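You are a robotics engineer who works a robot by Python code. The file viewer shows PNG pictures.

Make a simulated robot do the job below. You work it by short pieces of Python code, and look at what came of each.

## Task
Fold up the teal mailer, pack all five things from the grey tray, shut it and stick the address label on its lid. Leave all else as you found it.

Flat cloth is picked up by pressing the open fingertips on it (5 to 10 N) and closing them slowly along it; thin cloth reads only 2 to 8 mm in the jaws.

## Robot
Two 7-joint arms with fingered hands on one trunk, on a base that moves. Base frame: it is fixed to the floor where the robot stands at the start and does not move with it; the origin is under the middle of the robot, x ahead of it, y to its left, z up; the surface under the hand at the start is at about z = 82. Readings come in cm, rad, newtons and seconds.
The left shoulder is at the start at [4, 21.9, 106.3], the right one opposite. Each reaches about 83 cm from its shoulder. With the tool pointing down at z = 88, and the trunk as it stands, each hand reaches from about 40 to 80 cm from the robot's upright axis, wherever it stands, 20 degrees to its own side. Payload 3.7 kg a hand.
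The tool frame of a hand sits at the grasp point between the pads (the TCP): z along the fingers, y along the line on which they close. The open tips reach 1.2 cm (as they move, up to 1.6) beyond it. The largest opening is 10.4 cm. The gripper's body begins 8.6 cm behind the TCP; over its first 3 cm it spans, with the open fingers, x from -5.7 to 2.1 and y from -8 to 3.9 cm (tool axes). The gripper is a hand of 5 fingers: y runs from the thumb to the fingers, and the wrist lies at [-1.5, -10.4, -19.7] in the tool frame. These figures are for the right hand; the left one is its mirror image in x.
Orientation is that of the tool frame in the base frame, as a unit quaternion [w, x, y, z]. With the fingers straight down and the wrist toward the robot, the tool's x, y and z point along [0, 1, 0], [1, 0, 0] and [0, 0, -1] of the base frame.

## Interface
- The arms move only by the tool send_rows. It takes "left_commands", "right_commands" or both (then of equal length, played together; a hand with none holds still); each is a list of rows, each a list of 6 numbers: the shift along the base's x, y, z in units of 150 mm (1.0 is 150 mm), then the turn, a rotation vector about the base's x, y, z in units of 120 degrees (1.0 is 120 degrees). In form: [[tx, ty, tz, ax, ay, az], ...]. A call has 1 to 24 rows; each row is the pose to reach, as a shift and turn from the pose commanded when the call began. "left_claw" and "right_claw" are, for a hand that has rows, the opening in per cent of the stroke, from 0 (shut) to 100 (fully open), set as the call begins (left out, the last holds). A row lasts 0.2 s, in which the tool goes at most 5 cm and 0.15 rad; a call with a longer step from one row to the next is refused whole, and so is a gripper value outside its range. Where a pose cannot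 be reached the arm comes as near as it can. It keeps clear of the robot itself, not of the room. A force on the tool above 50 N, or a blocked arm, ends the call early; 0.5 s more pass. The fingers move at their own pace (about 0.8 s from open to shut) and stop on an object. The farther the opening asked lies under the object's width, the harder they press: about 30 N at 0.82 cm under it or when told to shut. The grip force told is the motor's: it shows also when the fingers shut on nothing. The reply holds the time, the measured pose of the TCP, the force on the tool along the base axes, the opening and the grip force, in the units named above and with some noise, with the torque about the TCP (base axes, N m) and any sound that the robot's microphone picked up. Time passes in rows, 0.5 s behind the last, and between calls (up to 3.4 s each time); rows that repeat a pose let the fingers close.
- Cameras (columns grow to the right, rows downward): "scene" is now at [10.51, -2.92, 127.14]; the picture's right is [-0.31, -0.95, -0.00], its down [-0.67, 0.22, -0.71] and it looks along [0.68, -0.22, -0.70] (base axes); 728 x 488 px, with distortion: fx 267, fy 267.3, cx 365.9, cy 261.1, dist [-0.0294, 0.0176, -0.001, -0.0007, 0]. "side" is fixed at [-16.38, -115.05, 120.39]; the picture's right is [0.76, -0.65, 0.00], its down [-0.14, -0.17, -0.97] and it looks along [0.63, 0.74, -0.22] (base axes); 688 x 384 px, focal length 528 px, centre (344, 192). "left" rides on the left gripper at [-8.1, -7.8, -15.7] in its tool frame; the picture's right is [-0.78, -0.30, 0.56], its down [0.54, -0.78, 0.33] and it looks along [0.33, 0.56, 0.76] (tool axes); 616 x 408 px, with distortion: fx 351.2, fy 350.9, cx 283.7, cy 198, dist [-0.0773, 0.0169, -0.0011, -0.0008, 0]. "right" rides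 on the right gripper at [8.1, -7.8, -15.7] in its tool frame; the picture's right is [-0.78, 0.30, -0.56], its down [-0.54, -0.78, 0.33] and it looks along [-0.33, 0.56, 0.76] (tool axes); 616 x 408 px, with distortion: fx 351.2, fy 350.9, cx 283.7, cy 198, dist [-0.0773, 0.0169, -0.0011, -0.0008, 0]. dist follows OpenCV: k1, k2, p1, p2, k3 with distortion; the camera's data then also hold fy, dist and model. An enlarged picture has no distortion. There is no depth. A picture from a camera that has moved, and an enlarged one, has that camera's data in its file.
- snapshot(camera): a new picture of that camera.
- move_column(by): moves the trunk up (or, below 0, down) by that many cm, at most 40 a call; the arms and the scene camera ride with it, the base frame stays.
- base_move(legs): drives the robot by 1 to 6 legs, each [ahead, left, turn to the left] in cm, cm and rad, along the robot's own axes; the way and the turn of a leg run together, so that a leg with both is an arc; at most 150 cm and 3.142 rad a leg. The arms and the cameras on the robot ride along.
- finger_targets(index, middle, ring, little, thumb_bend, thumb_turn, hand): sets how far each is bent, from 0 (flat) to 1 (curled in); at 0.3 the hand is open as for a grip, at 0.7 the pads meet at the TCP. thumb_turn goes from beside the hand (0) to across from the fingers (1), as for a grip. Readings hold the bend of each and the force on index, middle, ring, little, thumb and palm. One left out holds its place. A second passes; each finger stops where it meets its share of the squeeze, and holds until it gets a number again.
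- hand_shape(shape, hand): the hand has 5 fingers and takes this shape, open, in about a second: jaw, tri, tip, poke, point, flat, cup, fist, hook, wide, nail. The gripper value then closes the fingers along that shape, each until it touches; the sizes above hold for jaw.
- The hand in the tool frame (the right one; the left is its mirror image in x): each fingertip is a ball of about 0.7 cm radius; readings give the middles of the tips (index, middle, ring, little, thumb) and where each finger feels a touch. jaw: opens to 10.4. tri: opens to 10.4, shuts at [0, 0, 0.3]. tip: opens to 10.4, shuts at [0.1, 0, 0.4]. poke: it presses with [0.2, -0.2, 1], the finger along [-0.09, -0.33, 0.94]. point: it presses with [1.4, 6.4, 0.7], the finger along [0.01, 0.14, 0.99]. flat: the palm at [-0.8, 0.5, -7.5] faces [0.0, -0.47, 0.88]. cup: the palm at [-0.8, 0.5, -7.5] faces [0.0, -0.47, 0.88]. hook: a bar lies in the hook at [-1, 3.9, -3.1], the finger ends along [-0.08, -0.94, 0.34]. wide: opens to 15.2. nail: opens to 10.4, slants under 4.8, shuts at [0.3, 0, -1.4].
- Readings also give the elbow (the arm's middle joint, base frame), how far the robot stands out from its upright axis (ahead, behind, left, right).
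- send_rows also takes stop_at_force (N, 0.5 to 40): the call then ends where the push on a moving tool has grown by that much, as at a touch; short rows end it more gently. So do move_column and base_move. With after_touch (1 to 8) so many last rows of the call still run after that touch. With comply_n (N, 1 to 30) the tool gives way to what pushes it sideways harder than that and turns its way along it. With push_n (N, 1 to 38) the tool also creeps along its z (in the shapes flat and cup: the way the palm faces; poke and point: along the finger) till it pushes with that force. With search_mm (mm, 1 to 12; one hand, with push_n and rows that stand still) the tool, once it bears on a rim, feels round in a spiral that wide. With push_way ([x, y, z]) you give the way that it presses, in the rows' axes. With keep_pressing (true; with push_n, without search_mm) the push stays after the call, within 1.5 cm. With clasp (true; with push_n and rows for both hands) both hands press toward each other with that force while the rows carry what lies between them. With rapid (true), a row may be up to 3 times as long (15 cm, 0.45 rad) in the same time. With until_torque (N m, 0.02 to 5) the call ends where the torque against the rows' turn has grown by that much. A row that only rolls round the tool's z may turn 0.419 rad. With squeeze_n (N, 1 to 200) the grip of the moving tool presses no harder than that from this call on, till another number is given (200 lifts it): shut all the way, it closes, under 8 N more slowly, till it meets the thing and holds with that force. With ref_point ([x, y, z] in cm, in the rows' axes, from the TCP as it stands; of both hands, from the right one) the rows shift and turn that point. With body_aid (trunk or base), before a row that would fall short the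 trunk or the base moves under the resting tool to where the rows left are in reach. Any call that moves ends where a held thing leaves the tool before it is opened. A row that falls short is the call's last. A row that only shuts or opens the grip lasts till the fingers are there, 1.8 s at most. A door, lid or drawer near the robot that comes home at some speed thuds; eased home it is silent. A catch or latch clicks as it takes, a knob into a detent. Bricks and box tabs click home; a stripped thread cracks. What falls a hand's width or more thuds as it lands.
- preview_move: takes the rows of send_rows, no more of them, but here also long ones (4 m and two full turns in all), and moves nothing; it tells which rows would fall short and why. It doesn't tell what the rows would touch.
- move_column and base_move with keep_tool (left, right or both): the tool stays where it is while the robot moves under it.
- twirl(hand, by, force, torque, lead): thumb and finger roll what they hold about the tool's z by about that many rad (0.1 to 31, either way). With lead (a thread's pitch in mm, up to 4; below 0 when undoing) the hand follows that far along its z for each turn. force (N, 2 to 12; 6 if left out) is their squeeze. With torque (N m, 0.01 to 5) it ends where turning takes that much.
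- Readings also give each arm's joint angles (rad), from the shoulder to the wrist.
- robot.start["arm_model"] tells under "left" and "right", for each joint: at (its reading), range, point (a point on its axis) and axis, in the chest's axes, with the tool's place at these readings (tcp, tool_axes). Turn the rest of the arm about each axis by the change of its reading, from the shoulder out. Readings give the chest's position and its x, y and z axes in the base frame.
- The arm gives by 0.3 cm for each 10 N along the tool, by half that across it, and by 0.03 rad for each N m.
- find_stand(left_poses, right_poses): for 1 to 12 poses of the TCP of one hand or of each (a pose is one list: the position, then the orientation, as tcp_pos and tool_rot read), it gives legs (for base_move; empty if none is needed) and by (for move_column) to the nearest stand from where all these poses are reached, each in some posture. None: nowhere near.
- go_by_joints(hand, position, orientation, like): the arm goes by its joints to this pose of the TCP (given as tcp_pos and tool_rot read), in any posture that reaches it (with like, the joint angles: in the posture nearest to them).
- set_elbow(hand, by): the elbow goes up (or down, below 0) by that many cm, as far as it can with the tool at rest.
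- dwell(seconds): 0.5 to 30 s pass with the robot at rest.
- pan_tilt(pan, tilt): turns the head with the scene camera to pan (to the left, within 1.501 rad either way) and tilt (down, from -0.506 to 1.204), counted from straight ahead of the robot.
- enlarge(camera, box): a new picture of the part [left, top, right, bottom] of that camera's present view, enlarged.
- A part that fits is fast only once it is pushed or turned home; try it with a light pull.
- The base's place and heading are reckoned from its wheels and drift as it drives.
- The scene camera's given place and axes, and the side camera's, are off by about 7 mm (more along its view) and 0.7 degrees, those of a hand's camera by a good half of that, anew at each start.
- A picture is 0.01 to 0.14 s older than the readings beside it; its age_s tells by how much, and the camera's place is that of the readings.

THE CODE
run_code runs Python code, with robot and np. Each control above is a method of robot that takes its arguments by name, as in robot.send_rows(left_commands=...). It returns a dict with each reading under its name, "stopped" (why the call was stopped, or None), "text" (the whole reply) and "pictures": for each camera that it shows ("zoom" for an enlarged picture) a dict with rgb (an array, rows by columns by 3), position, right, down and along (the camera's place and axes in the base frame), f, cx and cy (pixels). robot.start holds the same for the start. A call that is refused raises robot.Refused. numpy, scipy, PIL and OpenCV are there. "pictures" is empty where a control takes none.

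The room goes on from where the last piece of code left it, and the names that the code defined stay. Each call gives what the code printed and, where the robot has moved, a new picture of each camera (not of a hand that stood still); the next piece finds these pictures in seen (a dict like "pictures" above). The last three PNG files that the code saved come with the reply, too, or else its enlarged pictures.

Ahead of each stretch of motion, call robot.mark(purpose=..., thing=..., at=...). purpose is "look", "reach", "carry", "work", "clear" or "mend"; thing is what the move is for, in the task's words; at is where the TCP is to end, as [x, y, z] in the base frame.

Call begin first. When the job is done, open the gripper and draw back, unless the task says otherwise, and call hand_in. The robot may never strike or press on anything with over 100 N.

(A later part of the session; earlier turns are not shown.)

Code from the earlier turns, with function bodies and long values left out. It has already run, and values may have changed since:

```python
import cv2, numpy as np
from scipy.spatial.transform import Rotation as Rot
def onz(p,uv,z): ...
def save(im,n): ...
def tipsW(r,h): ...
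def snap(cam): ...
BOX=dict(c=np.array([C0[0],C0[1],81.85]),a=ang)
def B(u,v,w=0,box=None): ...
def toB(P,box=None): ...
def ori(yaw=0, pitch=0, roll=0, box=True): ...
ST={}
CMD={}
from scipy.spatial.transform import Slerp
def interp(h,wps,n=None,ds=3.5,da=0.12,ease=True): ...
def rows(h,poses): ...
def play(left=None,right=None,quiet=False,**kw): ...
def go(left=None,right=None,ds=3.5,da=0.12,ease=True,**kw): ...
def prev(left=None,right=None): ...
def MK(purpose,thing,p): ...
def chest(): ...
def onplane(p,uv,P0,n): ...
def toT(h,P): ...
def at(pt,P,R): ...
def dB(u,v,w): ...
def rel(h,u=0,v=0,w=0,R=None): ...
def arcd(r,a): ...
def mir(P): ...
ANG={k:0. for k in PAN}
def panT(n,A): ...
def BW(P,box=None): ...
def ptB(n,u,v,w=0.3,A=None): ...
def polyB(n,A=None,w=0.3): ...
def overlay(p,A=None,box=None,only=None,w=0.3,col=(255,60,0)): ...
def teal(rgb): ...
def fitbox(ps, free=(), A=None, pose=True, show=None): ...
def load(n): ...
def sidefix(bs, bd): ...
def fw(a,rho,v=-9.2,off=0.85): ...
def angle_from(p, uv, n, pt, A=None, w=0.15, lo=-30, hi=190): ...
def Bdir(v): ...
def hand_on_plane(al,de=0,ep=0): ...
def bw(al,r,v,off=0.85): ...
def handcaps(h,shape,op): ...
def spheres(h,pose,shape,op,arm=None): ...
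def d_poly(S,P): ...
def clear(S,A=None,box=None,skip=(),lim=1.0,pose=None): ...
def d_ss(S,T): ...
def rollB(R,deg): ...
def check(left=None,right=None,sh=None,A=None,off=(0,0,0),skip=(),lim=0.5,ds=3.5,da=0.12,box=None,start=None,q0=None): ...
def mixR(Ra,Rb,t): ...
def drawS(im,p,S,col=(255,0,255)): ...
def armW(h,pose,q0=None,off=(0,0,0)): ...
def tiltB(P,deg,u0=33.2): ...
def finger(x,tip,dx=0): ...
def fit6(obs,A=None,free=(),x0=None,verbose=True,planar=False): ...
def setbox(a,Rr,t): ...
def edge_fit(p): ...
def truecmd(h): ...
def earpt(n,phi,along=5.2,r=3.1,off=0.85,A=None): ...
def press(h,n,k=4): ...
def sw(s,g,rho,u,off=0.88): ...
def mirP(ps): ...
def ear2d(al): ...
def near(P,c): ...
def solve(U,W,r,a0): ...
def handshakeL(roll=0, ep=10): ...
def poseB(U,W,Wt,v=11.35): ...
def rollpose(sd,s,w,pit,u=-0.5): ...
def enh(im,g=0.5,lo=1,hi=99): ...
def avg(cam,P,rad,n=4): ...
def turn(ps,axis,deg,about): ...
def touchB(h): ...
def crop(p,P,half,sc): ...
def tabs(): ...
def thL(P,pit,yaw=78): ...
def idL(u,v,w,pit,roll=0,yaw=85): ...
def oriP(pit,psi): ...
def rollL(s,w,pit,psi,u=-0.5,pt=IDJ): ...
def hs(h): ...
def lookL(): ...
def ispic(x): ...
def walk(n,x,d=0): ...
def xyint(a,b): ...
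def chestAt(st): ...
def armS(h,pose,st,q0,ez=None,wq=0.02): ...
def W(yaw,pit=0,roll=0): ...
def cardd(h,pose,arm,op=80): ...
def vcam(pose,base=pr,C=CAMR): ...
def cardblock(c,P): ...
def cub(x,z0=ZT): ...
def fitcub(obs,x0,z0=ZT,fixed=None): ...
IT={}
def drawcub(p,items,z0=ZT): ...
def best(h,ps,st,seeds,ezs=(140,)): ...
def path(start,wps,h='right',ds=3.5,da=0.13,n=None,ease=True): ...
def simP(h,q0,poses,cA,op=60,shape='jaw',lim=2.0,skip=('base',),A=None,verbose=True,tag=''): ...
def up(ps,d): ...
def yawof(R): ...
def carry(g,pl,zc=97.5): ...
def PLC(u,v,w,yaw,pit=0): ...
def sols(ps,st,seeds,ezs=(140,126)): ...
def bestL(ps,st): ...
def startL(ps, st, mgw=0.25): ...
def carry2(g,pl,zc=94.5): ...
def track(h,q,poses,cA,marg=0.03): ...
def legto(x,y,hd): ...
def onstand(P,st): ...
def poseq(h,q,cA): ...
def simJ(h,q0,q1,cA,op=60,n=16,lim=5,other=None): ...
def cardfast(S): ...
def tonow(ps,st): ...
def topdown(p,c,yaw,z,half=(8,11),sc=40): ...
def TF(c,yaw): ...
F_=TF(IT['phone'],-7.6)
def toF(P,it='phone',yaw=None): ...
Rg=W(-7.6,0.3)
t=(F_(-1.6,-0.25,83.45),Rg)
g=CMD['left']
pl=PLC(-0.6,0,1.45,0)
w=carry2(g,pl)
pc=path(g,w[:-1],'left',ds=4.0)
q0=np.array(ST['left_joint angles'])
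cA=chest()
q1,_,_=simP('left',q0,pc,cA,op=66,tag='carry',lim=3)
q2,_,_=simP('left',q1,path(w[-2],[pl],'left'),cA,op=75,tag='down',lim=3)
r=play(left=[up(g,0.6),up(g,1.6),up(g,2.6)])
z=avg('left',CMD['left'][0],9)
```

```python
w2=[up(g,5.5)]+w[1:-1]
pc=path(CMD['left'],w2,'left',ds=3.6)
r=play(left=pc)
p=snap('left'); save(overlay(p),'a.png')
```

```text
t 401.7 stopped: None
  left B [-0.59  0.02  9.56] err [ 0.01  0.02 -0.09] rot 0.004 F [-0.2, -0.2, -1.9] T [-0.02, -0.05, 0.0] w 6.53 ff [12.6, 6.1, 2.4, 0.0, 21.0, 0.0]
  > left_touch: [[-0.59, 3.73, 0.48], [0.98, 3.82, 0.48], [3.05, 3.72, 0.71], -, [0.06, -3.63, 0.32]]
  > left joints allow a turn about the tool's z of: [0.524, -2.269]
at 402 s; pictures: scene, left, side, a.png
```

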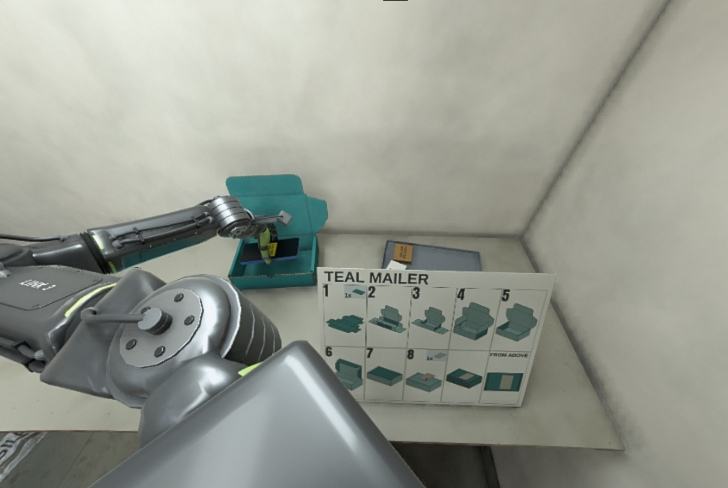

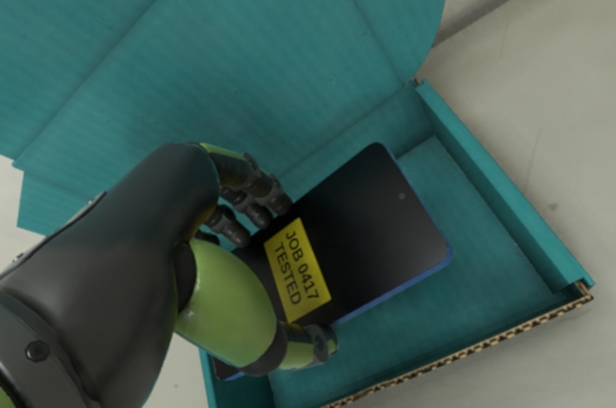

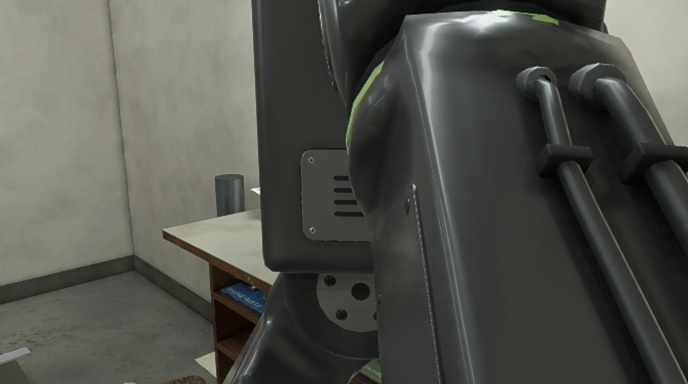

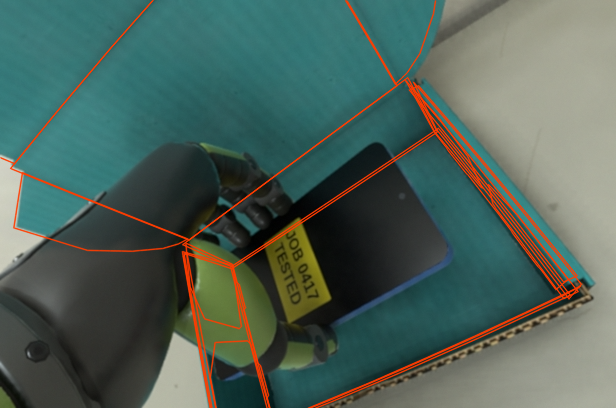

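```python
for uv,z in [((590,296),88.3),((330,406),88.3),((480,348),88.3),((423,81),88.65),((593,284),88.65),((437,136),82.0),((199,350),88.65)]:
    print(uv,toB(onz(p,uv,z)).round(2))
```

```text
(590, 296) [[ -7.85 -11.14   6.45]]
(330, 406) [[-7.68  2.42  6.45]]
(480, 348) [[-7.91 -6.06  6.45]]
(423, 81) [[  6.65 -11.58   6.8 ]]
(593, 284) [[ -7.51 -11.47   6.8 ]]
(437, 136) [[  6.68 -10.88   0.15]]
(199, 350) [[-1.29 10.91  6.8 ]]
at 402 s; pictures: none, as the robot has not moved
```

```python
BOX['c']=BOX['c']+dB(-0.45,-0.25,0)
ANG['front']=87; ANG['back']=88
pl=PLC(-0.15,-0.2,1.25,0)
MK('carry','phone',pl[0])
r=go(left=[PLC(-0.15,-0.2,7.5,0),PLC(-0.15,-0.2,2.7,0)],ds=3.0)
r=play(left=interp('left',[pl],n=3,ease=False),stop_at_force=4)
```

```text
t 402.9 stopped: None
  left B [-0.24 -0.1   2.56] err [-0.09  0.1  -0.14] rot 0.004 F [-0.2, 0.2, -2.0] T [0.0, -0.01, -0.02] w 6.53 ff [12.6, 6.3, 2.2, 0.1, 21.0, 0.1]
  > left_touch: [[-0.61, 3.68, 0.34], [1.0, 3.79, 0.55], [3.11, 3.72, 0.64], -, [-0.03, -3.75, 0.26]]
  > left joints allow a turn about the tool's z of: [0.524, -2.269]
t 404.0 stopped: stopped in row 3 (left hand): the force on the tool changed by as much as was asked; the commanded pose now lies on the row's line, as far along as the tool got
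  left B [ 0.01 -0.18  2.32] err [0.16 0.02 1.07] rot 0.008 F [0.6, 0.0, 1.9] T [0.03, -0.16, 0.07] w 5.95 ff [14.2, 11.7, 0.0, 0.0, 19.5, 0.0]
  > left_touch: [[-0.91, 4.11, 1.18], [1.16, 4.23, 1.11], -, -, [-0.02, -3.21, 0.45]]
  > left joints allow a turn about the tool's z of: [0.524, -2.443]
  > stopped in row 3 (left hand): the force on the tool changed by as much as was asked; the commanded pose now lies on the row's line, as far along as the tool got
at 404 s; pictures: scene, left, side
```

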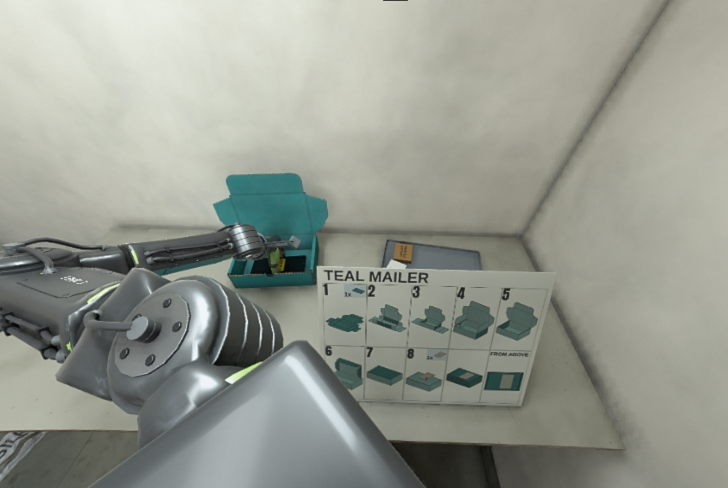

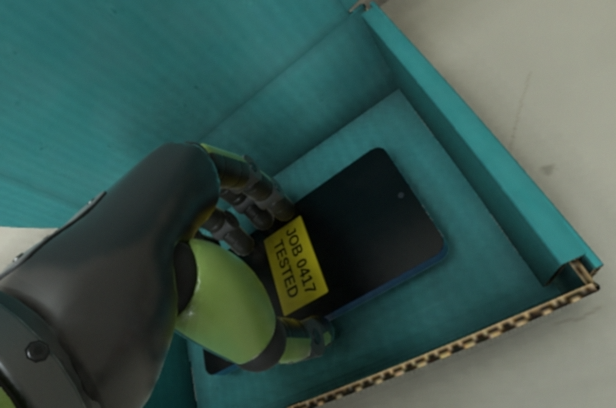

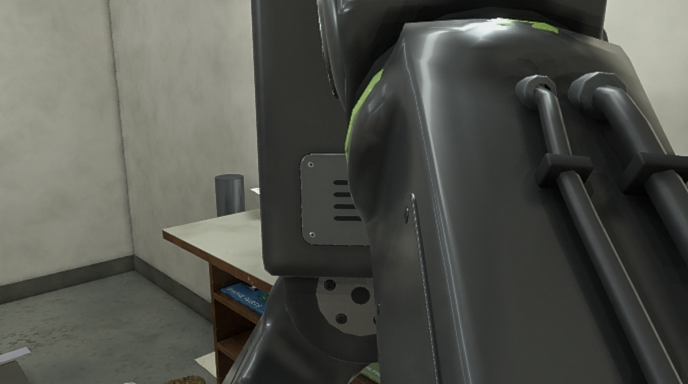

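```python
q0=np.array(ST['left_joint angles']); cA=chest(); c0=CMD['left']; print(q0)
def back2(c0,hv,zc=94.5):
    sl=Slerp([0,1],Rot.concatenate([c0[1],hv[1]])); e=B(-1.8,-13,0); x,y=hv[0][:2]
    return [(np.r_[c0[0][:2],90.3],c0[1]),(np.r_[c0[0][:2]+dB(-0.7,-3,0)[:2],zc-1],sl(0.1)),(np.r_[e[:2],zc],sl(0.4)),(np.array([0.75*x+0.25*e[0],0.8*y+0.2*e[1],zc-2]),sl(0.9)),hv]
for it,yaw,off in [('battery',-97.4,-0.6),('charger',-114,-0.5)]:
  for roll in (0,8,-8):
    F=TF(IT[it],IT[it][2]); hv=(F(off,0,87.5),W(yaw,0,roll)); gr=(F(off,0,83.6),W(yaw,0,roll))
    pth=path(c0,back2(c0,hv)+[gr],'left',ds=4)
    q1,_,_=simP('left',q0,pth,cA,op=65,tag=f'{it} {roll}',lim=3); print('   ',q1.round(2), gr[1].apply([0,0,1]).round(2))
```

```text
[ 1.89  2.14 -2.36  1.89  0.55 -0.79  1.22]
battery 0 n 18 mg (0.31, 3, 0) err 0.0 dq 0.21 ez 116..122>116 {'front': (2.3, (0.0, -4.0, 0.0), 0), 'back': (1.9, (1.0, 5.0, -2.0), 0), 'lid': (1.1, (4.0, 5.0, -4.0), 4), 'card': (5.5, 17), 'wall': (2.6, 16), 'tuck': (2.2, (4.0, 2.0, -8.0), 5), 'dR': (1.2, (4.0, 5.0, -4.0), 7)}
    [ 1.28  0.94 -1.81  0.89  2.47 -0.84 -1.41] [ 0.  0. -1.]
battery 8 n 19 mg (0.31, 3, 0) err 0.0 dq 0.22 ez 117..122>117 {'front': (2.3, (0.0, -4.0, 0.0), 0), 'back': (1.9, (1.0, 5.0, -2.0), 0), 'lid': (1.2, (4.0, 5.0, -4.0), 4), 'card': (5.7, 7), 'wall': (5.4, 17), 'tuck': (2.6, (4.0, 2.0, -8.0), 3), 'dR': (1.4, (4.0, 5.0, -4.0), 6)}
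    [ 1.27  1.03 -1.79  1.09  2.33 -0.64 -1.35] [ 0.14 -0.02 -0.99]
battery -8 n 19 mg (0.26, 5, 18) err 0.0 dq 0.25 ez 115..122>115 {'front': (2.3, (0.0, -4.0, 0.0), 0), 'back': (1.9, (1.0, 5.0, -2.0), 0), 'lid': (1.0, (4.0, 5.0, -4.0), 4), 'card': (3.4, 18), 'wall': (-0.1, 17), 'tuck': (1.8, (4.0, 2.0, -8.0), 6), 'dR': (0.9, (4.0, 5.0, -4.0), 8)}
    [ 1.26  0.81 -1.83  0.6   2.6  -1.08 -1.45] [-0.14  0.02 -0.99]
charger 0 n 20 mg (0.31, 3, 0) err 0.0 dq 0.18 ez 117..122>118 {'front': (2.3, (0.0, -4.0, 0.0), 0), 'back': (1.9, (1.0, 5.0, -2.0), 0), 'lid': (1.0, (4.0, 5.0, -4.0), 4), 'card': (6.6, 10), 'wall': (9.1, 18), 'tuck': (2.0, (4.0, 2.0, -8.0), 6), 'dR': (1.2, (4.0, 5.0, -4.0), 6)}
    [ 1.37  1.14 -1.96  1.33  2.42 -0.79 -1.51] [ 0.  0. -1.]
charger 8 n 20 mg (0.31, 3, 0) err 0.0 dq 0.19 ez 117..122>119 {'front': (2.3, (0.0, -4.0, 0.0), 0), 'back': (1.9, (1.0, 5.0, -2.0), 0), 'lid': (1.1, (4.0, 5.0, -4.0), 4), 'card': (5.1, 10), 'wall': (11.0, 7), 'tuck': (2.4, (4.0, 2.0, -8.0), 5), 'dR': (1.4, (4.0, 5.0, -4.0), 6)}
    [ 1.35  1.21 -1.93  1.47  2.32 -0.63 -1.52] [ 0.13 -0.06 -0.99]
charger -8 n 20 mg (0.31, 3, 0) err 0.0 dq 0.17 ez 117..122>118 {'front': (2.3, (0.0, -4.0, 0.0), 0), 'back': (1.9, (1.0, 5.0, -2.0), 0), 'lid': (0.8, (4.0, 5.0, -4.0), 5), 'card': (7.9, 19), 'wall': (6.6, 18), 'tuck': (1.7, (4.0, 2.0, -8.0), 6), 'dR': (1.0, (4.0, 5.0, -4.0), 7)}
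    [ 1.36  1.05 -1.97  1.16  2.51 -0.96 -1.51] [-0.13  0.06 -0.99]
at 404 s; pictures: none, as the robot has not moved
```

```python
def back2(c0,hv,zc=94.0):
    sl=Slerp([0,1],Rot.concatenate([c0[1],hv[1]])); e=B(-3.6,-14,0); x,y=hv[0][:2]; b=toB(c0[0])[0]
    return [(np.r_[c0[0][:2],max(89.3,c0[0][2]+2)],c0[1]),(B(min(b[0],0)-2.2,b[1]-2.5,zc-1-81.85),sl(0.08)),(np.r_[e[:2],zc],sl(0.35)),(np.array([0.7*x+0.3*e[0],0.78*y+0.22*e[1],zc-1]),sl(0.88)),hv]
it='battery'; F=TF(IT[it],IT[it][2]); hv=(F(-0.6,0,88.5),W(-97.4,0,4))
pth=path(c0,back2(c0,hv),'left',ds=4.2,da=0.14)
simP('left',q0,pth,cA,op=75,tag=it,lim=3)
MK('clear','phone',up(c0,6)[0])
r=play(left=[c0]*2,left_claw=77)
if r['left_gripper_force']<3:
    MK('reach','battery',hv[0])
    r=play(left=pth)
    p=snap('left'); save(drawcub(p,[IT[k] for k in IT if k!='phone'],82.25),'a.png')
```

```text
Traceback (most recent call last):
  File "code189", line 6, in <module>
    pth=path(c0,back2(c0,hv),'left',ds=4.2,da=0.14)
                ~~~~~^^^^^^^
  File "code189", line 4, in back2
    return [(np.r_[c0[0][:2],max(89.3,c0[0][2]+2)],c0[1]),(B(min(b[0],0)-2.2,b[1]-2.5,zc-1-81.85),sl(0.08)),(np.r_[e[:2],zc],sl(0.35)),(np.array([0.7*x+0.3*e[0],0.78*y+0.22*e[1],zc-1]),sl(0.88)),hv]
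                                                                 ~^^^
IndexError: invalid index to scalar variable.
at 404 s; pictures: none, as the robot has not moved
```

```python
def back2(c0,hv,zc=94.0):
    sl=Slerp([0,1],Rot.concatenate([c0[1],hv[1]])); e=B(-3.6,-14,0); x,y=hv[0][:2]; b=np.ravel(toB(c0[0]))
    return [(np.r_[c0[0][:2],max(89.3,c0[0][2]+2)],c0[1]),(B(min(b[0],0)-2.2,b[1]-2.5,zc-1-81.85),sl(0.08)),(np.r_[e[:2],zc],sl(0.35)),(np.array([0.7*x+0.3*e[0],0.78*y+0.22*e[1],zc-1]),sl(0.88)),hv]
it='battery'; F=TF(IT[it],IT[it][2]); hv=(F(-0.6,0,88.5),W(-97.4,0,4))
pth=path(c0,back2(c0,hv),'left',ds=4.2,da=0.14)
_,wo,_=simP('left',q0,pth,cA,op=75,tag=it,lim=3)
assert min(v[0] for v in wo.values())>0.9
MK('clear','phone',up(c0,6)[0])
r=play(left=[c0]*2,left_claw=77)
if r['left_gripper_force']<3:
    MK('reach','battery',hv[0])
    r=play(left=pth)
    p=snap('left'); save(drawcub(p,[IT[k] for k in IT if k!='phone'],82.25),'a.png')
```

```text
battery n 16 mg (0.32, 3, 0) err 0.0 dq 0.27 ez 117..122>119 {'front': (1.8, (0.0, -5.0, 0.0), 0), 'back': (1.7, (-1.0, 5.0, -1.0), 0), 'lid': (1.6, (4.0, 5.0, -4.0), 0), 'card': (4.5, 6), 'wall': (4.0, 15)}
t 405.9 stopped: None
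  left B [ 0.05 -0.19  2.3 ] err [ 0.04 -0.02 -0.02] rot 0.003 F [-0.3, -0.4, -0.5] T [0.02, -0.02, 0.0] w 8.21 ff [0.1, 0.0, 0.1, 0.1, 0.0, 0.1]
  > left_mean force: [-0.18, -0.22, 0.14]
  > right_mean force: [0.18, -0.03, 0.04]
  > left joints allow a turn about the tool's z of: [0.524, -2.443]
t 410.3 stopped: None
  left B [  2.25 -37.8    6.52] err [-0.12 -0.1  -0.13] rot 0.007 F [0.3, 1.2, -0.2] T [0.0, 0.01, 0.01] w 8.19 ff [0.0, 0.0, 0.0, 0.1, 0.0, 0.1]
  > left joints allow a turn about the tool's z of: [0.698, -0.349]
at 410 s; pictures: scene, left, side, a.png
```

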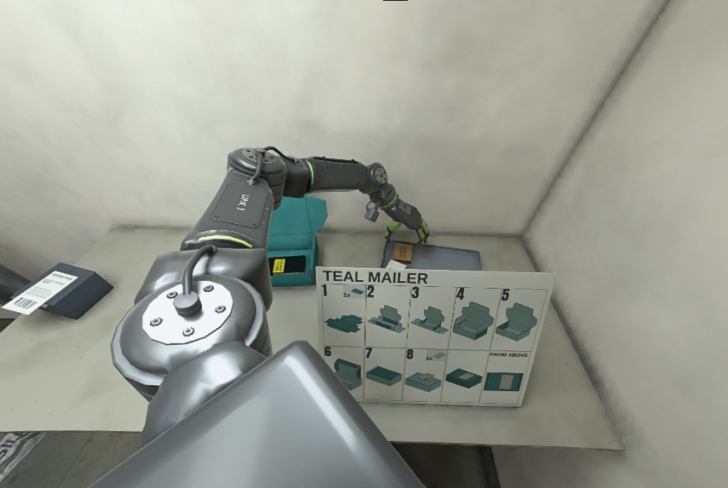

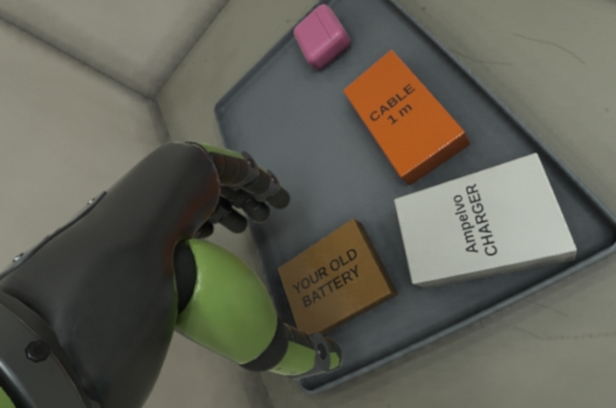

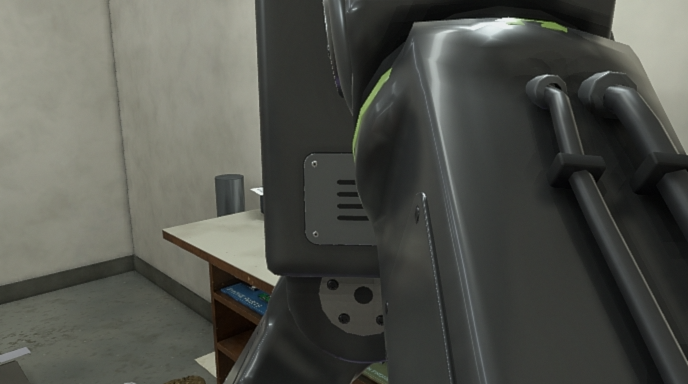

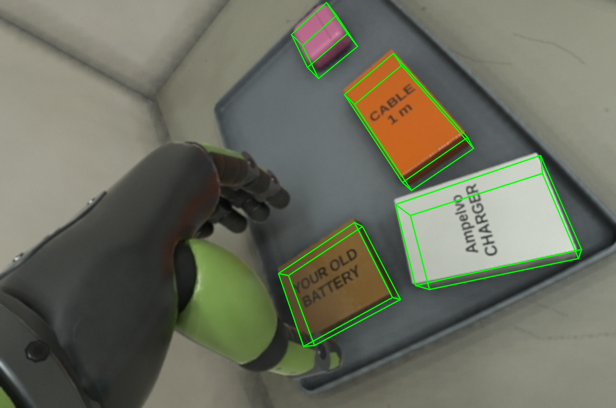

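```python
PT1=p
save(topdown(p,[79,-94],-7.6,83.3,half=(12,14),sc=30),'a.png')
for nm,uv,z in [('rimL',(330,380),83.25),('rimL',(480,314),83.25),('rimL',(610,243),83.25),('bat',(278,269),83.5),('bat',(353,219),83.5),('bat',(394,294),83.5),('rimN',(500,110),83.25)]:
    print(nm,toF(onz(p,uv,z),'battery').round(2))
```

```text
rimL [[ 2.63  5.33 83.25]]
rimL [[-7.22  5.59 83.25]]
rimL [[-13.91   5.42  83.25]]
bat [[ 3.42 -3.04 83.5 ]]
bat [[-3.54 -2.99 83.5 ]]
bat [[-3.67  2.61 83.5 ]]
rimN [[-14.5   -3.5   83.25]]
at 410 s; pictures: a.png
```

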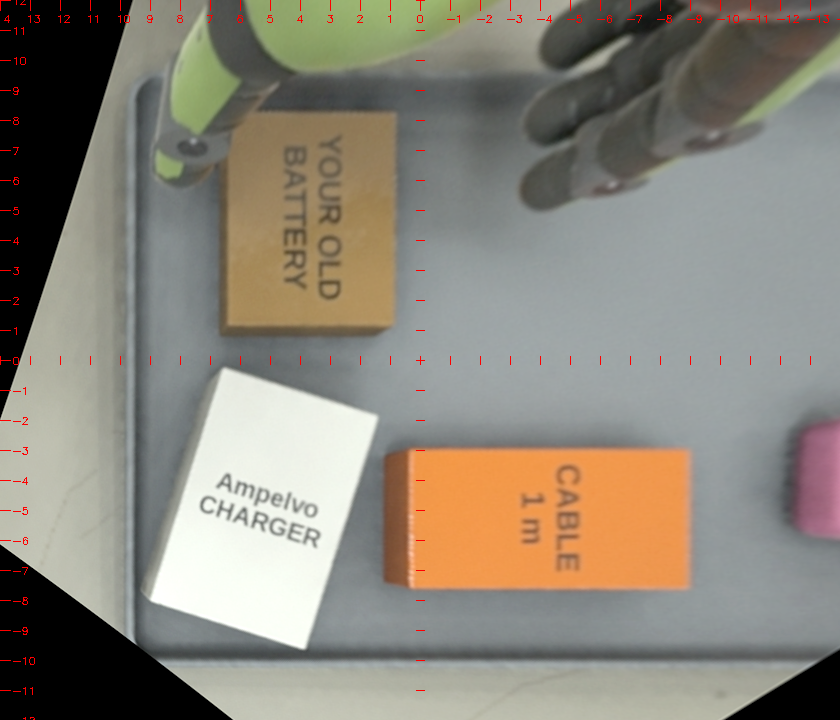

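```python
g=(F(-0.4,-0.2,83.6),W(-97.4,0,2))
MK('reach','battery',g[0])
r=go(left=[g],ds=2.0,left_claw=65)
r=play(left=[g]*2,left_claw=0,squeeze_n=12)
print(r['left_gripper_force'])
def carry3(g,pl,zc=94.0):
    sl=Slerp([0,1],Rot.concatenate([g[1],pl[1]])); x,y=g[0][:2]; e=B(-2.8,-16,0); b=np.ravel(toB(pl[0]))
    return [up(g,4.5),(np.array([0.62*x+0.38*e[0],0.62*y+0.38*e[1],zc-1.8]),sl(0.3)),(np.r_[e[:2],zc],sl(0.75)),(B(b[0]-1.0,min(b[1]-2.5,-5) if b[1]<0 else b[1]-4,zc-0.8-81.85),sl(1)),(np.r_[pl[0][:2],90.3],pl[1]),pl]
q0=np.array(ST['left_joint angles']); cA=chest(); print(q0)
for yaw,v in [(-90,-4.4),(0,-4.2)]:
    pl=PLC(0.0,v,2.4,yaw); pc=path(g,carry3(g,pl),'left',ds=4)
    q1,_,_=simP('left',q0,pc,cA,op=62,tag=f'{yaw}',lim=3); print('  ',q1.round(2))
```

```text
t 411.6 stopped: None
  left B [  2.33 -37.83   1.68] err [-0.19  0.12 -0.07] rot 0.006 F [0.4, -0.4, 1.7] T [-0.11, -0.01, 0.04] w 6.69 ff [1.5, 0.7, 0.1, 0.0, 0.0, 0.0]
  > left_touch: [[-1.03, 4.42, 1.06], [0.73, 4.07, 1.22], -, -, -]
  > left joints allow a turn about the tool's z of: [0.524, -0.524]
t 412.7 stopped: None
  left B [  2.19 -38.     1.77] err [-0.33 -0.05  0.02] rot 0.004 F [-0.6, -1.5, 3.1] T [-0.12, 0.0, 0.05] w 5.36 ff [4.0, 0.1, 0.0, 0.1, 0.5, 0.1]
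  > left_mean force: [-0.19, -0.78, 2.94]
  > left_touch: [[-0.92, 3.3, 0.97], -, -, -, [-0.01, -2.89, 0.28]]
  > right_mean force: [-0.02, -0.08, -0.11]
  > left joints allow a turn about the tool's z of: [0.524, -0.524]
5.5
[ 1.24  0.98 -1.75  0.95  2.4  -0.79 -1.39]
-90 n 13 mg (0.24, 3, 12) err 0.0 dq 0.19 ez 117..122>121 {'card': (6.9, 0), 'wall': (3.1, 0), 'lid': (0.4, (2.0, -10.0, -20.0), 12), 'tuck': (-0.1, (2.0, -10.0, -20.0), 11), 'dR': (2.0, (4.0, 2.0, -8.0), 9), 'efR': (1.0, (-1.0, 5.0, -3.0), 12), 'ebR': (1.0, (3.0, 5.0, -3.0), 12), 'oR': (1.2, (1.0, 5.0, -3.0), 12), 'sR': (0.6, (4.0, 5.0, -4.0), 12), 'iR': (0.6, (4.0, 5.0, -4.0), 12), 'back': (2.1, (4.0, 5.0, -4.0), 12), 'dL': (2.0, (2.0, -10.0, -20.0), 12)}
   [ 1.67  1.78 -2.33  1.31  2.57 -0.84 -1.71]
0 n 19 mg (0.16, 3, 18) err 0.0 dq 0.29 ez 117..122>118 {'card': (6.4, 11), 'wall': (3.1, 0), 'dR': (2.5, (4.0, 5.0, -4.0), 11), 'lid': (1.4, (4.0, 5.0, -4.0), 16), 'front': (2.3, (0.0, -4.0, 0.0), 18), 'back': (1.6, (1.0, 5.0, -3.0), 18)}
   [ 1.85  2.   -2.4   1.92  0.49 -0.84  1.42]
at 413 s; pictures: scene, left, side
```

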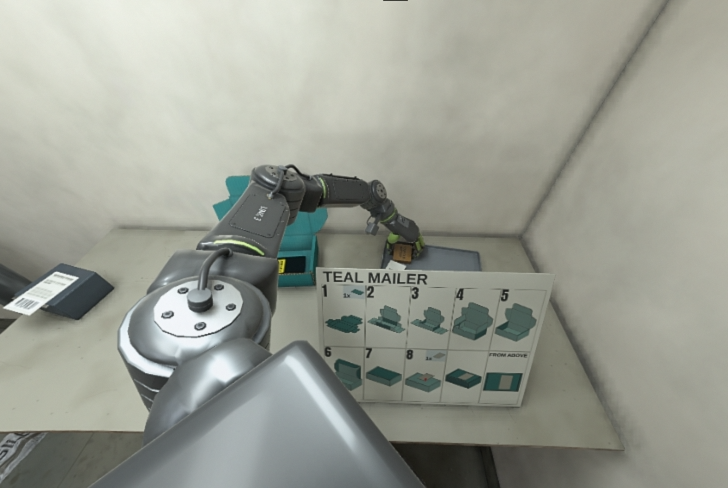

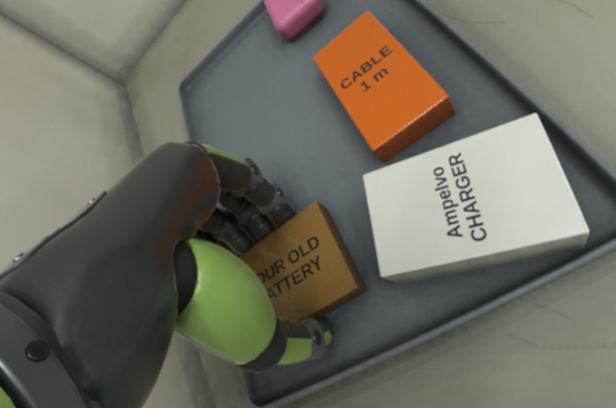

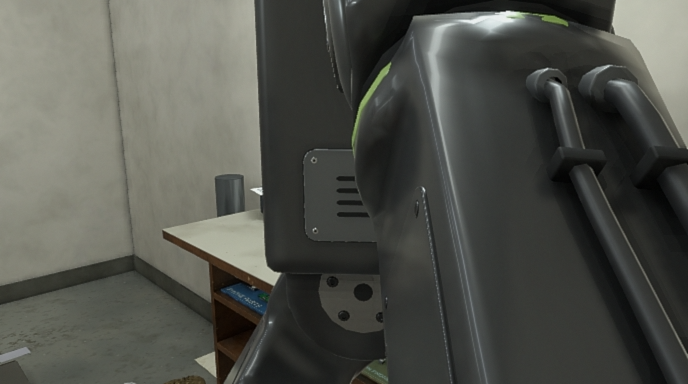

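```python
g=up(g,0.2)
r=play(left=[g]*2,left_claw=0,squeeze_n=12)
print(r['left_gripper_force'])
q0=np.array(ST['left_joint angles']); cA=chest()
plb=(B(-0.6,-4.0,2.45),ori(-90,0,5)); pc=path(g,carry3(g,plb),'left',ds=4)
q1,_,_=simP('left',q0,pc,cA,op=62,lim=3); print('  ',q1.round(2))
```

```text
t 413.4 stopped: None
  left B [  2.29 -37.91   1.82] err [-0.23  0.04 -0.13] rot 0.005 F [0.5, -0.5, 0.4] T [-0.02, 0.03, -0.02] w 4.91 ff [6.7, 3.4, 1.7, 0.1, 11.1, 0.0]
  > left_touch: [[-0.59, 2.69, 0.53], [1.1, 2.62, 0.41], [2.67, 2.53, -0.02], -, [0.08, -2.85, 0.27]]
  > left joints allow a turn about the tool's z of: [0.524, -0.524]
11.8
 n 13 mg (0.25, 3, 12) err 0.0 dq 0.19 ez 117..122>120 {'card': (7.1, 0), 'wall': (3.1, 0), 'lid': (2.3, (4.0, 2.0, -8.0), 10), 'tuck': (2.3, (1.0, -10.0, -20.0), 11), 'efR': (1.4, (-1.0, 5.0, -3.0), 12), 'oR': (1.6, (-1.0, 5.0, -3.0), 12), 'sR': (1.0, (4.0, 5.0, -4.0), 12), 'iR': (1.0, (3.0, 5.0, -3.0), 12), 'back': (2.9, (4.0, 4.0, -2.0), 12), 'ebR': (1.4, (3.0, 5.0, -3.0), 12)}
   [ 1.74  1.9  -2.32  1.43  2.41 -0.76 -1.66]
at 413 s; pictures: scene, left, side
```

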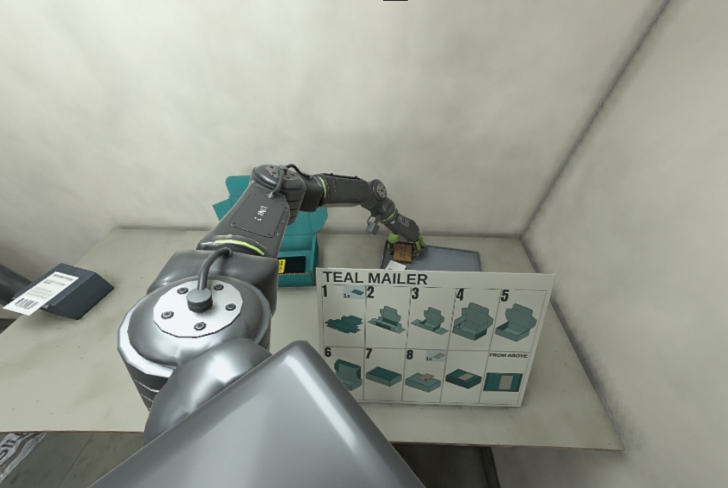

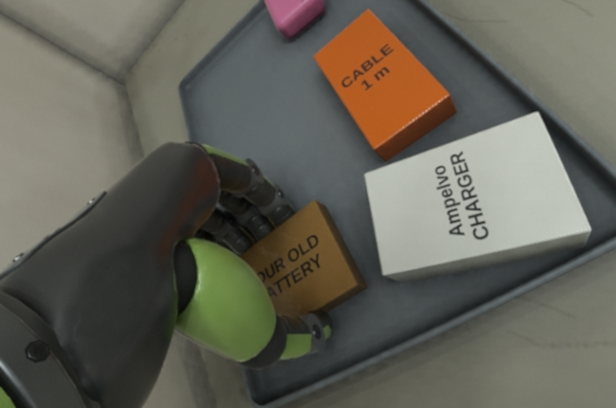

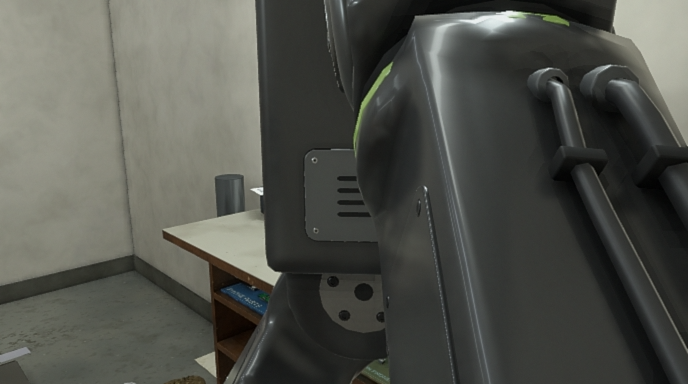

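```python
w=carry3(g,plb)
MK('carry','battery',plb[0])
r=play(left=path(g,w[:-1],'left',ds=4))
p=snap('left'); save(overlay(p),'a.png')
save(topdown(p,BOX['c'],np.degrees(BOX['a']),82.95,half=(9,12),sc=30),'b.png')
```

```text
t 416.9 stopped: None
  left B [-0.82 -4.13  8.52] err [-0.22 -0.13  0.07] rot 0.007 F [-0.6, 0.1, -0.4] T [0.0, 0.0, -0.02] w 4.88 ff [6.1, 3.3, 1.8, 0.0, 11.1, 0.0]
  > left_touch: [[-0.6, 2.74, 0.37], [1.02, 2.58, 0.37], [2.78, 2.63, 0.02], -, [0.03, -2.91, 0.26]]
  > left joints allow a turn about the tool's z of: [2.269, -0.698]
at 417 s; pictures: scene, left, side, a.png, b.png
```

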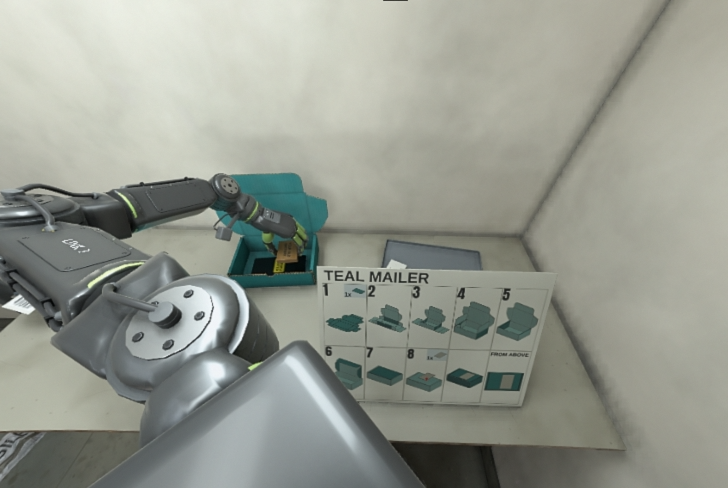

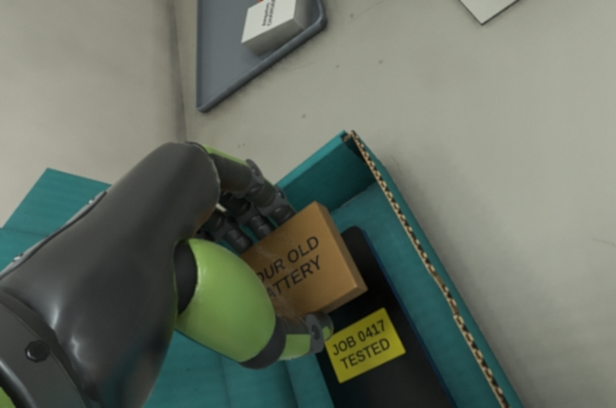

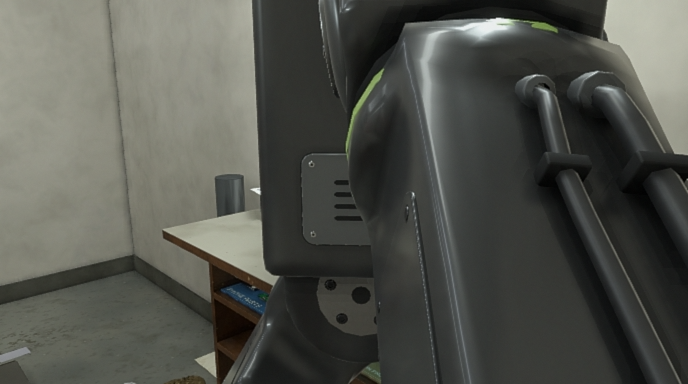

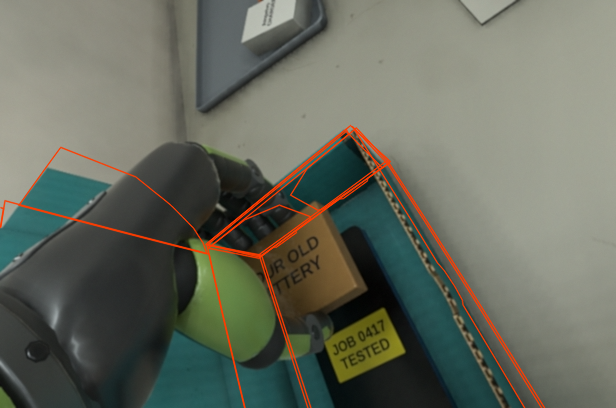

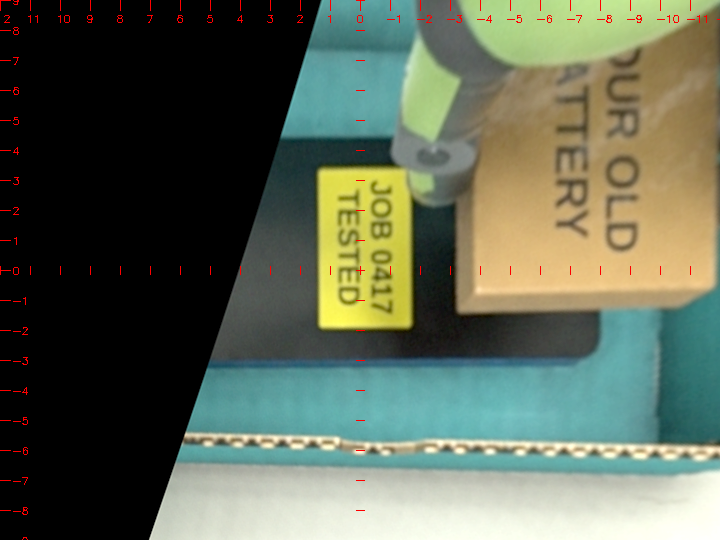

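```python
Rb=ori(-90,0,3.5)
MK('carry','battery',B(0.1,-3.8,2.5))
r=go(left=[(B(0.1,-3.8,3.3),Rb)],ds=2.5)
r=play(left=interp('left',[(B(0.1,-3.8,2.1),Rb)],n=3,ease=False),stop_at_force=2.0)
```

```text
t 418.1 stopped: None
  left B [-0.08 -3.89  3.18] err [-0.18 -0.09 -0.12] rot 0.006 F [0.6, 0.2, -0.8] T [0.02, 0.03, 0.02] w 4.88 ff [6.1, 3.3, 1.8, 0.0, 11.2, 0.0]
  > left_touch: [[-0.6, 2.71, 0.36], [1.03, 2.59, 0.39], [2.82, 2.56, -0.01], -, [0.0, -2.81, 0.33]]
  > left joints allow a turn about the tool's z of: [1.92, -0.698]
t 419.2 stopped: stopped in row 3 (left hand): the force on the tool changed by as much as was asked; the commanded pose now lies on the row's line, as far along as the tool got
  left B [ 0.09 -3.86  2.47] err [-0.01 -0.06  0.37] rot 0.008 F [-0.1, 0.4, 0.1] T [0.02, 0.01, 0.02] w 4.88 ff [6.0, 3.3, 1.7, 0.0, 11.3, 0.0]
  > left_touch: [[-0.62, 2.68, 0.42], [1.05, 2.55, 0.39], [2.81, 2.66, -0.03], -, [-0.03, -2.86, 0.28]]
  > left joints allow a turn about the tool's z of: [1.92, -0.698]
  > stopped in row 3 (left hand): the force on the tool changed by as much as was asked; the commanded pose now lies on the row's line, as far along as the tool got
at 419 s; pictures: scene, left, side
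```

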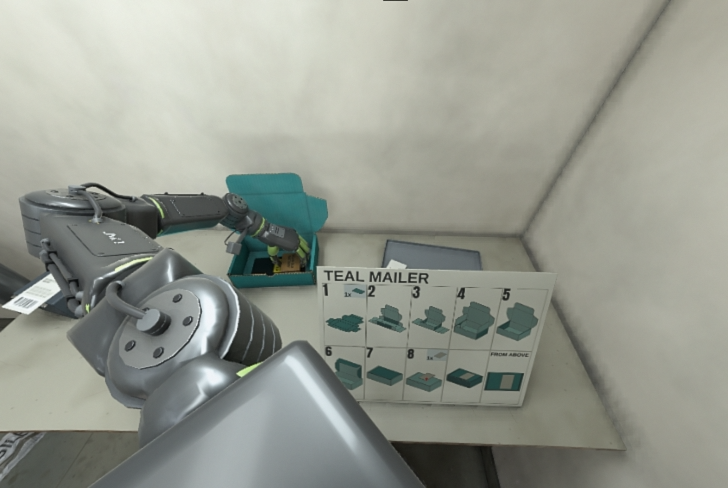

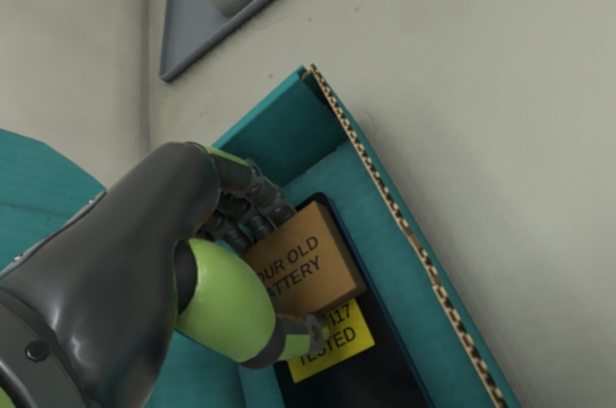

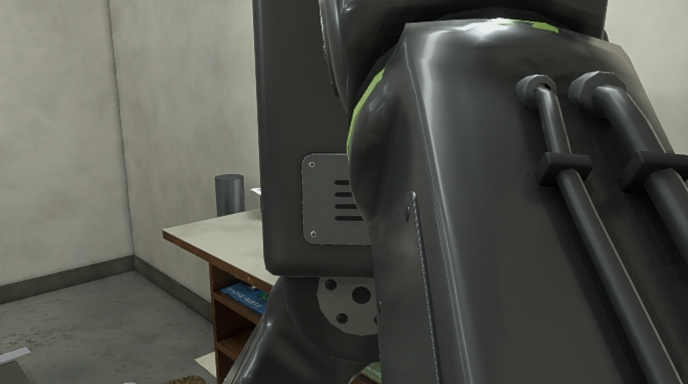

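```python
p=PT1
ch=[toF(onz(p,uv,84.85),'charger').round(2) for uv in [(394,199),(537,153),(577,249),(413,283)]]
print(ch)
cb=[toF(onz(p,uv,83.87),'charger').round(2) for uv in [(344,90),(392,49),(465,131),(402,176)]]
print(cb)
print([toF(onz(p,uv,83.25),'charger').round(2) for uv in [(480,314),(560,270),(610,243)]])
print([toF(onz(p,uv,83.87),'cable').round(2) for uv in [(344,90),(392,49),(465,131),(402,176)]])
```

```text
[array([[ 3.82, -2.73, 84.85]]), array([[-3.73, -2.54, 84.85]]), array([[-3.65,  2.38, 84.85]]), array([[ 3.86,  2.27, 84.85]])]
[array([[  5.83, -13.05,  83.87]]), array([[  1.54, -14.34,  83.87]]), array([[-0.98, -5.74, 83.87]]), array([[ 3.27, -4.44, 83.87]])]
[array([[ 1.27,  4.28, 83.25]]), array([[-2.81,  2.92, 83.25]]), array([[-5.09,  2.2 , 83.25]])]
[array([[ 2.08, -4.82, 83.87]]), array([[-2.4 , -4.84, 83.87]]), array([[-2.38,  4.12, 83.87]]), array([[ 2.07,  4.17, 83.87]])]
at 419 s; pictures: none, as the robot has not moved
```

```python
c0=CMD['left']; q0=np.array(ST['left_joint angles']); cA=chest()
it='charger'; F=TF(IT[it],IT[it][2]); Rc=W(-114.3,0,0); hv=(F(0,-0.15,87.3),Rc); g=(F(0,-0.15,84.55),Rc)
def back3(c0,hv,zc=92.5):
    sl=Slerp([0,1],Rot.concatenate([c0[1],hv[1]])); e=B(-2.5,-15,0); x,y=hv[0][:2]; b=np.ravel(toB(c0[0]))
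    return [(np.r_[c0[0][:2],max(89.3,c0[0][2]+2)],c0[1]),(B(b[0]-1.2,b[1]-2.0,zc-0.6-81.85),sl(0.08)),(np.r_[e[:2],zc],sl(0.45)),(np.array([0.8*x+0.2*e[0],0.82*y+0.18*e[1],zc-1.8]),sl(0.92)),hv]
pth=path(c0,back3(c0,hv),'left',ds=4.2,da=0.14,ease=False)+[up(g,1.3),up(g,0.4),g]
_,wo,_=simP('left',q0,pth,cA,op=58,tag=it,lim=3)
assert min(v[0] for v in wo.values())>0.7
MK('clear','battery',up(c0,6)[0])
r=play(left=[c0],left_claw=57)
if r['left_gripper_force']<3:
    MK('reach','charger',g[0])
    r=play(left=pth)
```

```text
charger n 13 mg (0.45, 3, 0) err 0.0 dq 0.21 ez 119..121>119 {'back': (2.6, (4.0, 4.0, -2.0), 0), 'lid': (1.4, (4.0, 2.0, -8.0), 0), 'tuck': (0.8, (1.0, -10.0, -20.0), 0), 'efR': (2.6, (-1.0, 4.0, -1.0), 0), 'ebR': (2.4, (3.0, 4.0, -1.0), 0), 'dR': (2.5, (4.0, 5.0, -4.0), 0), 'oR': (2.3, (-1.0, 4.0, -1.0), 0), 'sR': (1.7, (-1.0, 4.0, -1.0), 0), 'iR': (1.7, (-1.0, 4.0, -1.0), 0), 'card': (9.5, 12), 'wall': (8.6, 9)}
t 420.3 stopped: None
  left B [ 0.09 -3.87  2.48] err [-0.   -0.01  0.01] rot 0.003 F [0.2, 0.0, -0.4] T [0.02, -0.01, 0.02] w 6.12 ff [0.1, 0.0, 0.0, 0.0, 0.0, 0.0]
  > left_mean force: [-0.06, 0.12, 0.05]
  > right_mean force: [0.39, 0.08, -0.09]
  > left joints allow a turn about the tool's z of: [1.92, -0.698]
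t 424.0 stopped: None
  left B [ -6.   -33.56   2.85] err [-0.02  0.14  0.15] rot 0.008 F [0.0, 0.1, -0.5] T [-0.03, 0.03, 0.01] w 6.06 ff [0.1, 0.0, 0.0, 0.0, 0.1, 0.1]
  > left joints allow a turn about the tool's z of: [2.094, -0.524]
at 424 s; pictures: scene, left, side
```

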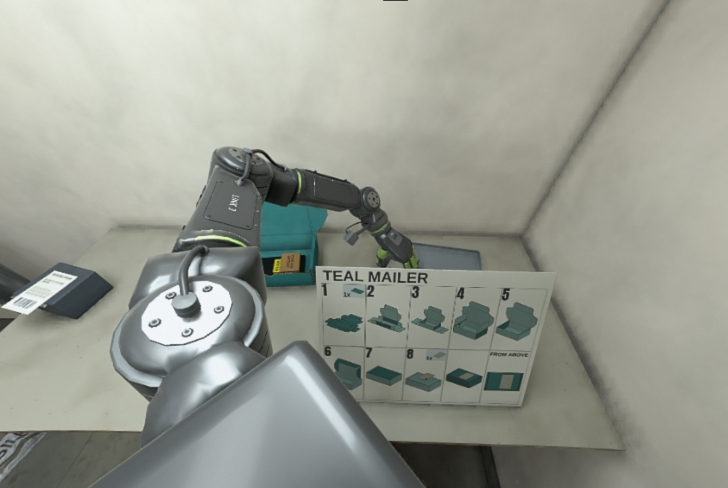

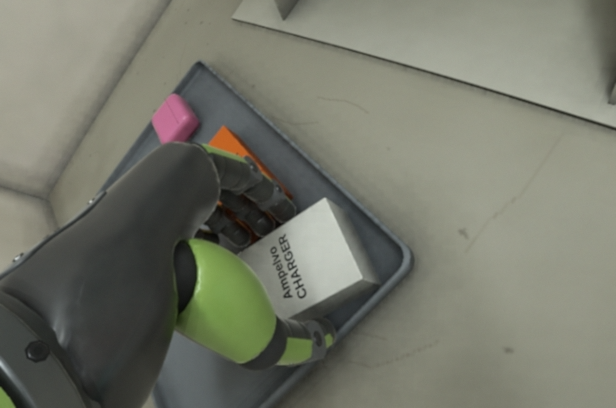

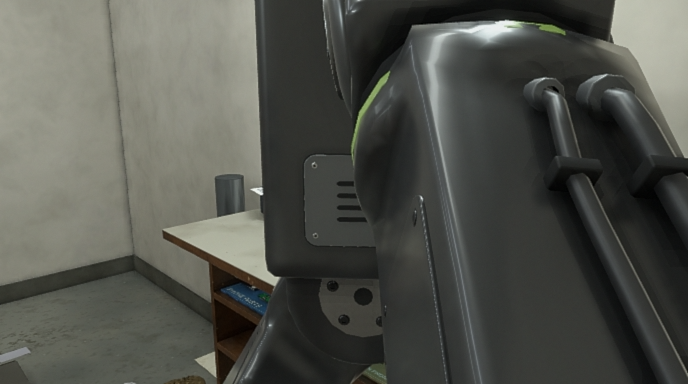

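```python
g=up(g,-0.15)
MK('reach','charger',g[0])
r=play(left=[g]*3,left_claw=0,squeeze_n=14)
print(r['left_gripper_force'], r['left_tcp_pos'])
q0=np.array(ST['left_joint angles']); cA=chest()
plc=(B(0.3,3.3,3.4),ori(-88,0,3)); pc=path(g,carry3(g,plc),'left',ds=4)
q1,_,_=simP('left',q0,pc,cA,op=57,lim=3); print('  ',q1.round(2))
for it,yaw in [('cable',-7.6),('cable',-97.6),('pink',-11.5),('pink',-101.5)]:
    F2=TF(IT[it],IT[it][2]); hv=(F2(0,0,87.5),W(yaw)); g2=(F2(0,0,83.7),W(yaw))
    q2,_,_=simP('left',q1,path(plc,back3(plc,hv)+[g2],'left',ds=4),cA,op=60,lim=1,tag=f'{it} {yaw}'); print('  ',q2.round(2))
```

```text
t 425.1 stopped: None
  left B [ -6.16 -33.55   2.64] err [-0.18  0.15  0.09] rot 0.009 F [0.2, 0.1, 0.2] T [-0.02, 0.01, 0.01] w 4.55 ff [2.0, 1.6, 1.0, 0.1, 4.7, 0.0]
  > left_mean force: [0.01, -0.47, 0.52]
  > left_touch: [[-0.62, 2.29, 0.42], [1.11, 2.19, 0.35], [2.8, 2.23, -0.02], -, [-0.04, -2.67, 0.3]]
  > right_mean force: [-0.2, 0.23, -0.19]
  > left joints allow a turn about the tool's z of: [2.094, -0.524]
13.5 [74.54, -87.53, 84.49]
 n 14 mg (0.28, 3, 13) err 0.0 dq 0.16 ez 117..122>117 {'card': (10.2, 0), 'wall': (8.6, 0), 'lid': (1.1, (4.0, 2.0, -8.0), 11), 'tuck': (1.9, (4.0, 2.0, -8.0), 10), 'dR': (2.9, (4.0, 2.0, -8.0), 8), 'dL': (2.3, (2.0, -6.0, -14.0), 12), 'back': (1.8, (4.0, 4.0, -2.0), 13), 'sL': (2.6, (0.0, -4.0, -4.0), 13), 'iL': (2.6, (0.0, -4.0, -4.0), 13)}
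   [ 1.89  2.   -2.29  1.23  2.32 -1.03 -1.71]
cable -7.6 n 16 mg (0.39, 3, 0) err 0.0 dq 0.54 ez 114..125>114 {'card': (1.9, 13), 'wall': (11.3, 6)}
   [ 1.23  0.86 -1.74  1.71  0.59 -1.28  1.83]
cable -97.6 n 16 mg (0.39, 3, 0) err 0.0 dq 0.15 ez 118..122>118 {'card': (7.1, 15), 'wall': (12.2, 0)}
   [ 1.4   0.99 -1.97  1.39  2.16 -0.51 -0.92]
pink -11.5 n 19 mg (0.39, 3, 0) err 0.0 dq 0.49 ez 112..125>112 {'card': (0.7, 18), 'wall': (11.3, 6)}
   [ 1.23  0.52 -1.66  1.32  0.66 -1.25  1.68]
pink -101.5 n 19 mg (0.39, 3, 0) err 0.0 dq 0.16 ez 116..122>116 {'card': (3.6, 18), 'wall': (12.2, 0)}
   [ 1.35  0.61 -1.87  1.    2.23 -0.64 -0.97]
at 425 s; pictures: scene, left, side
```

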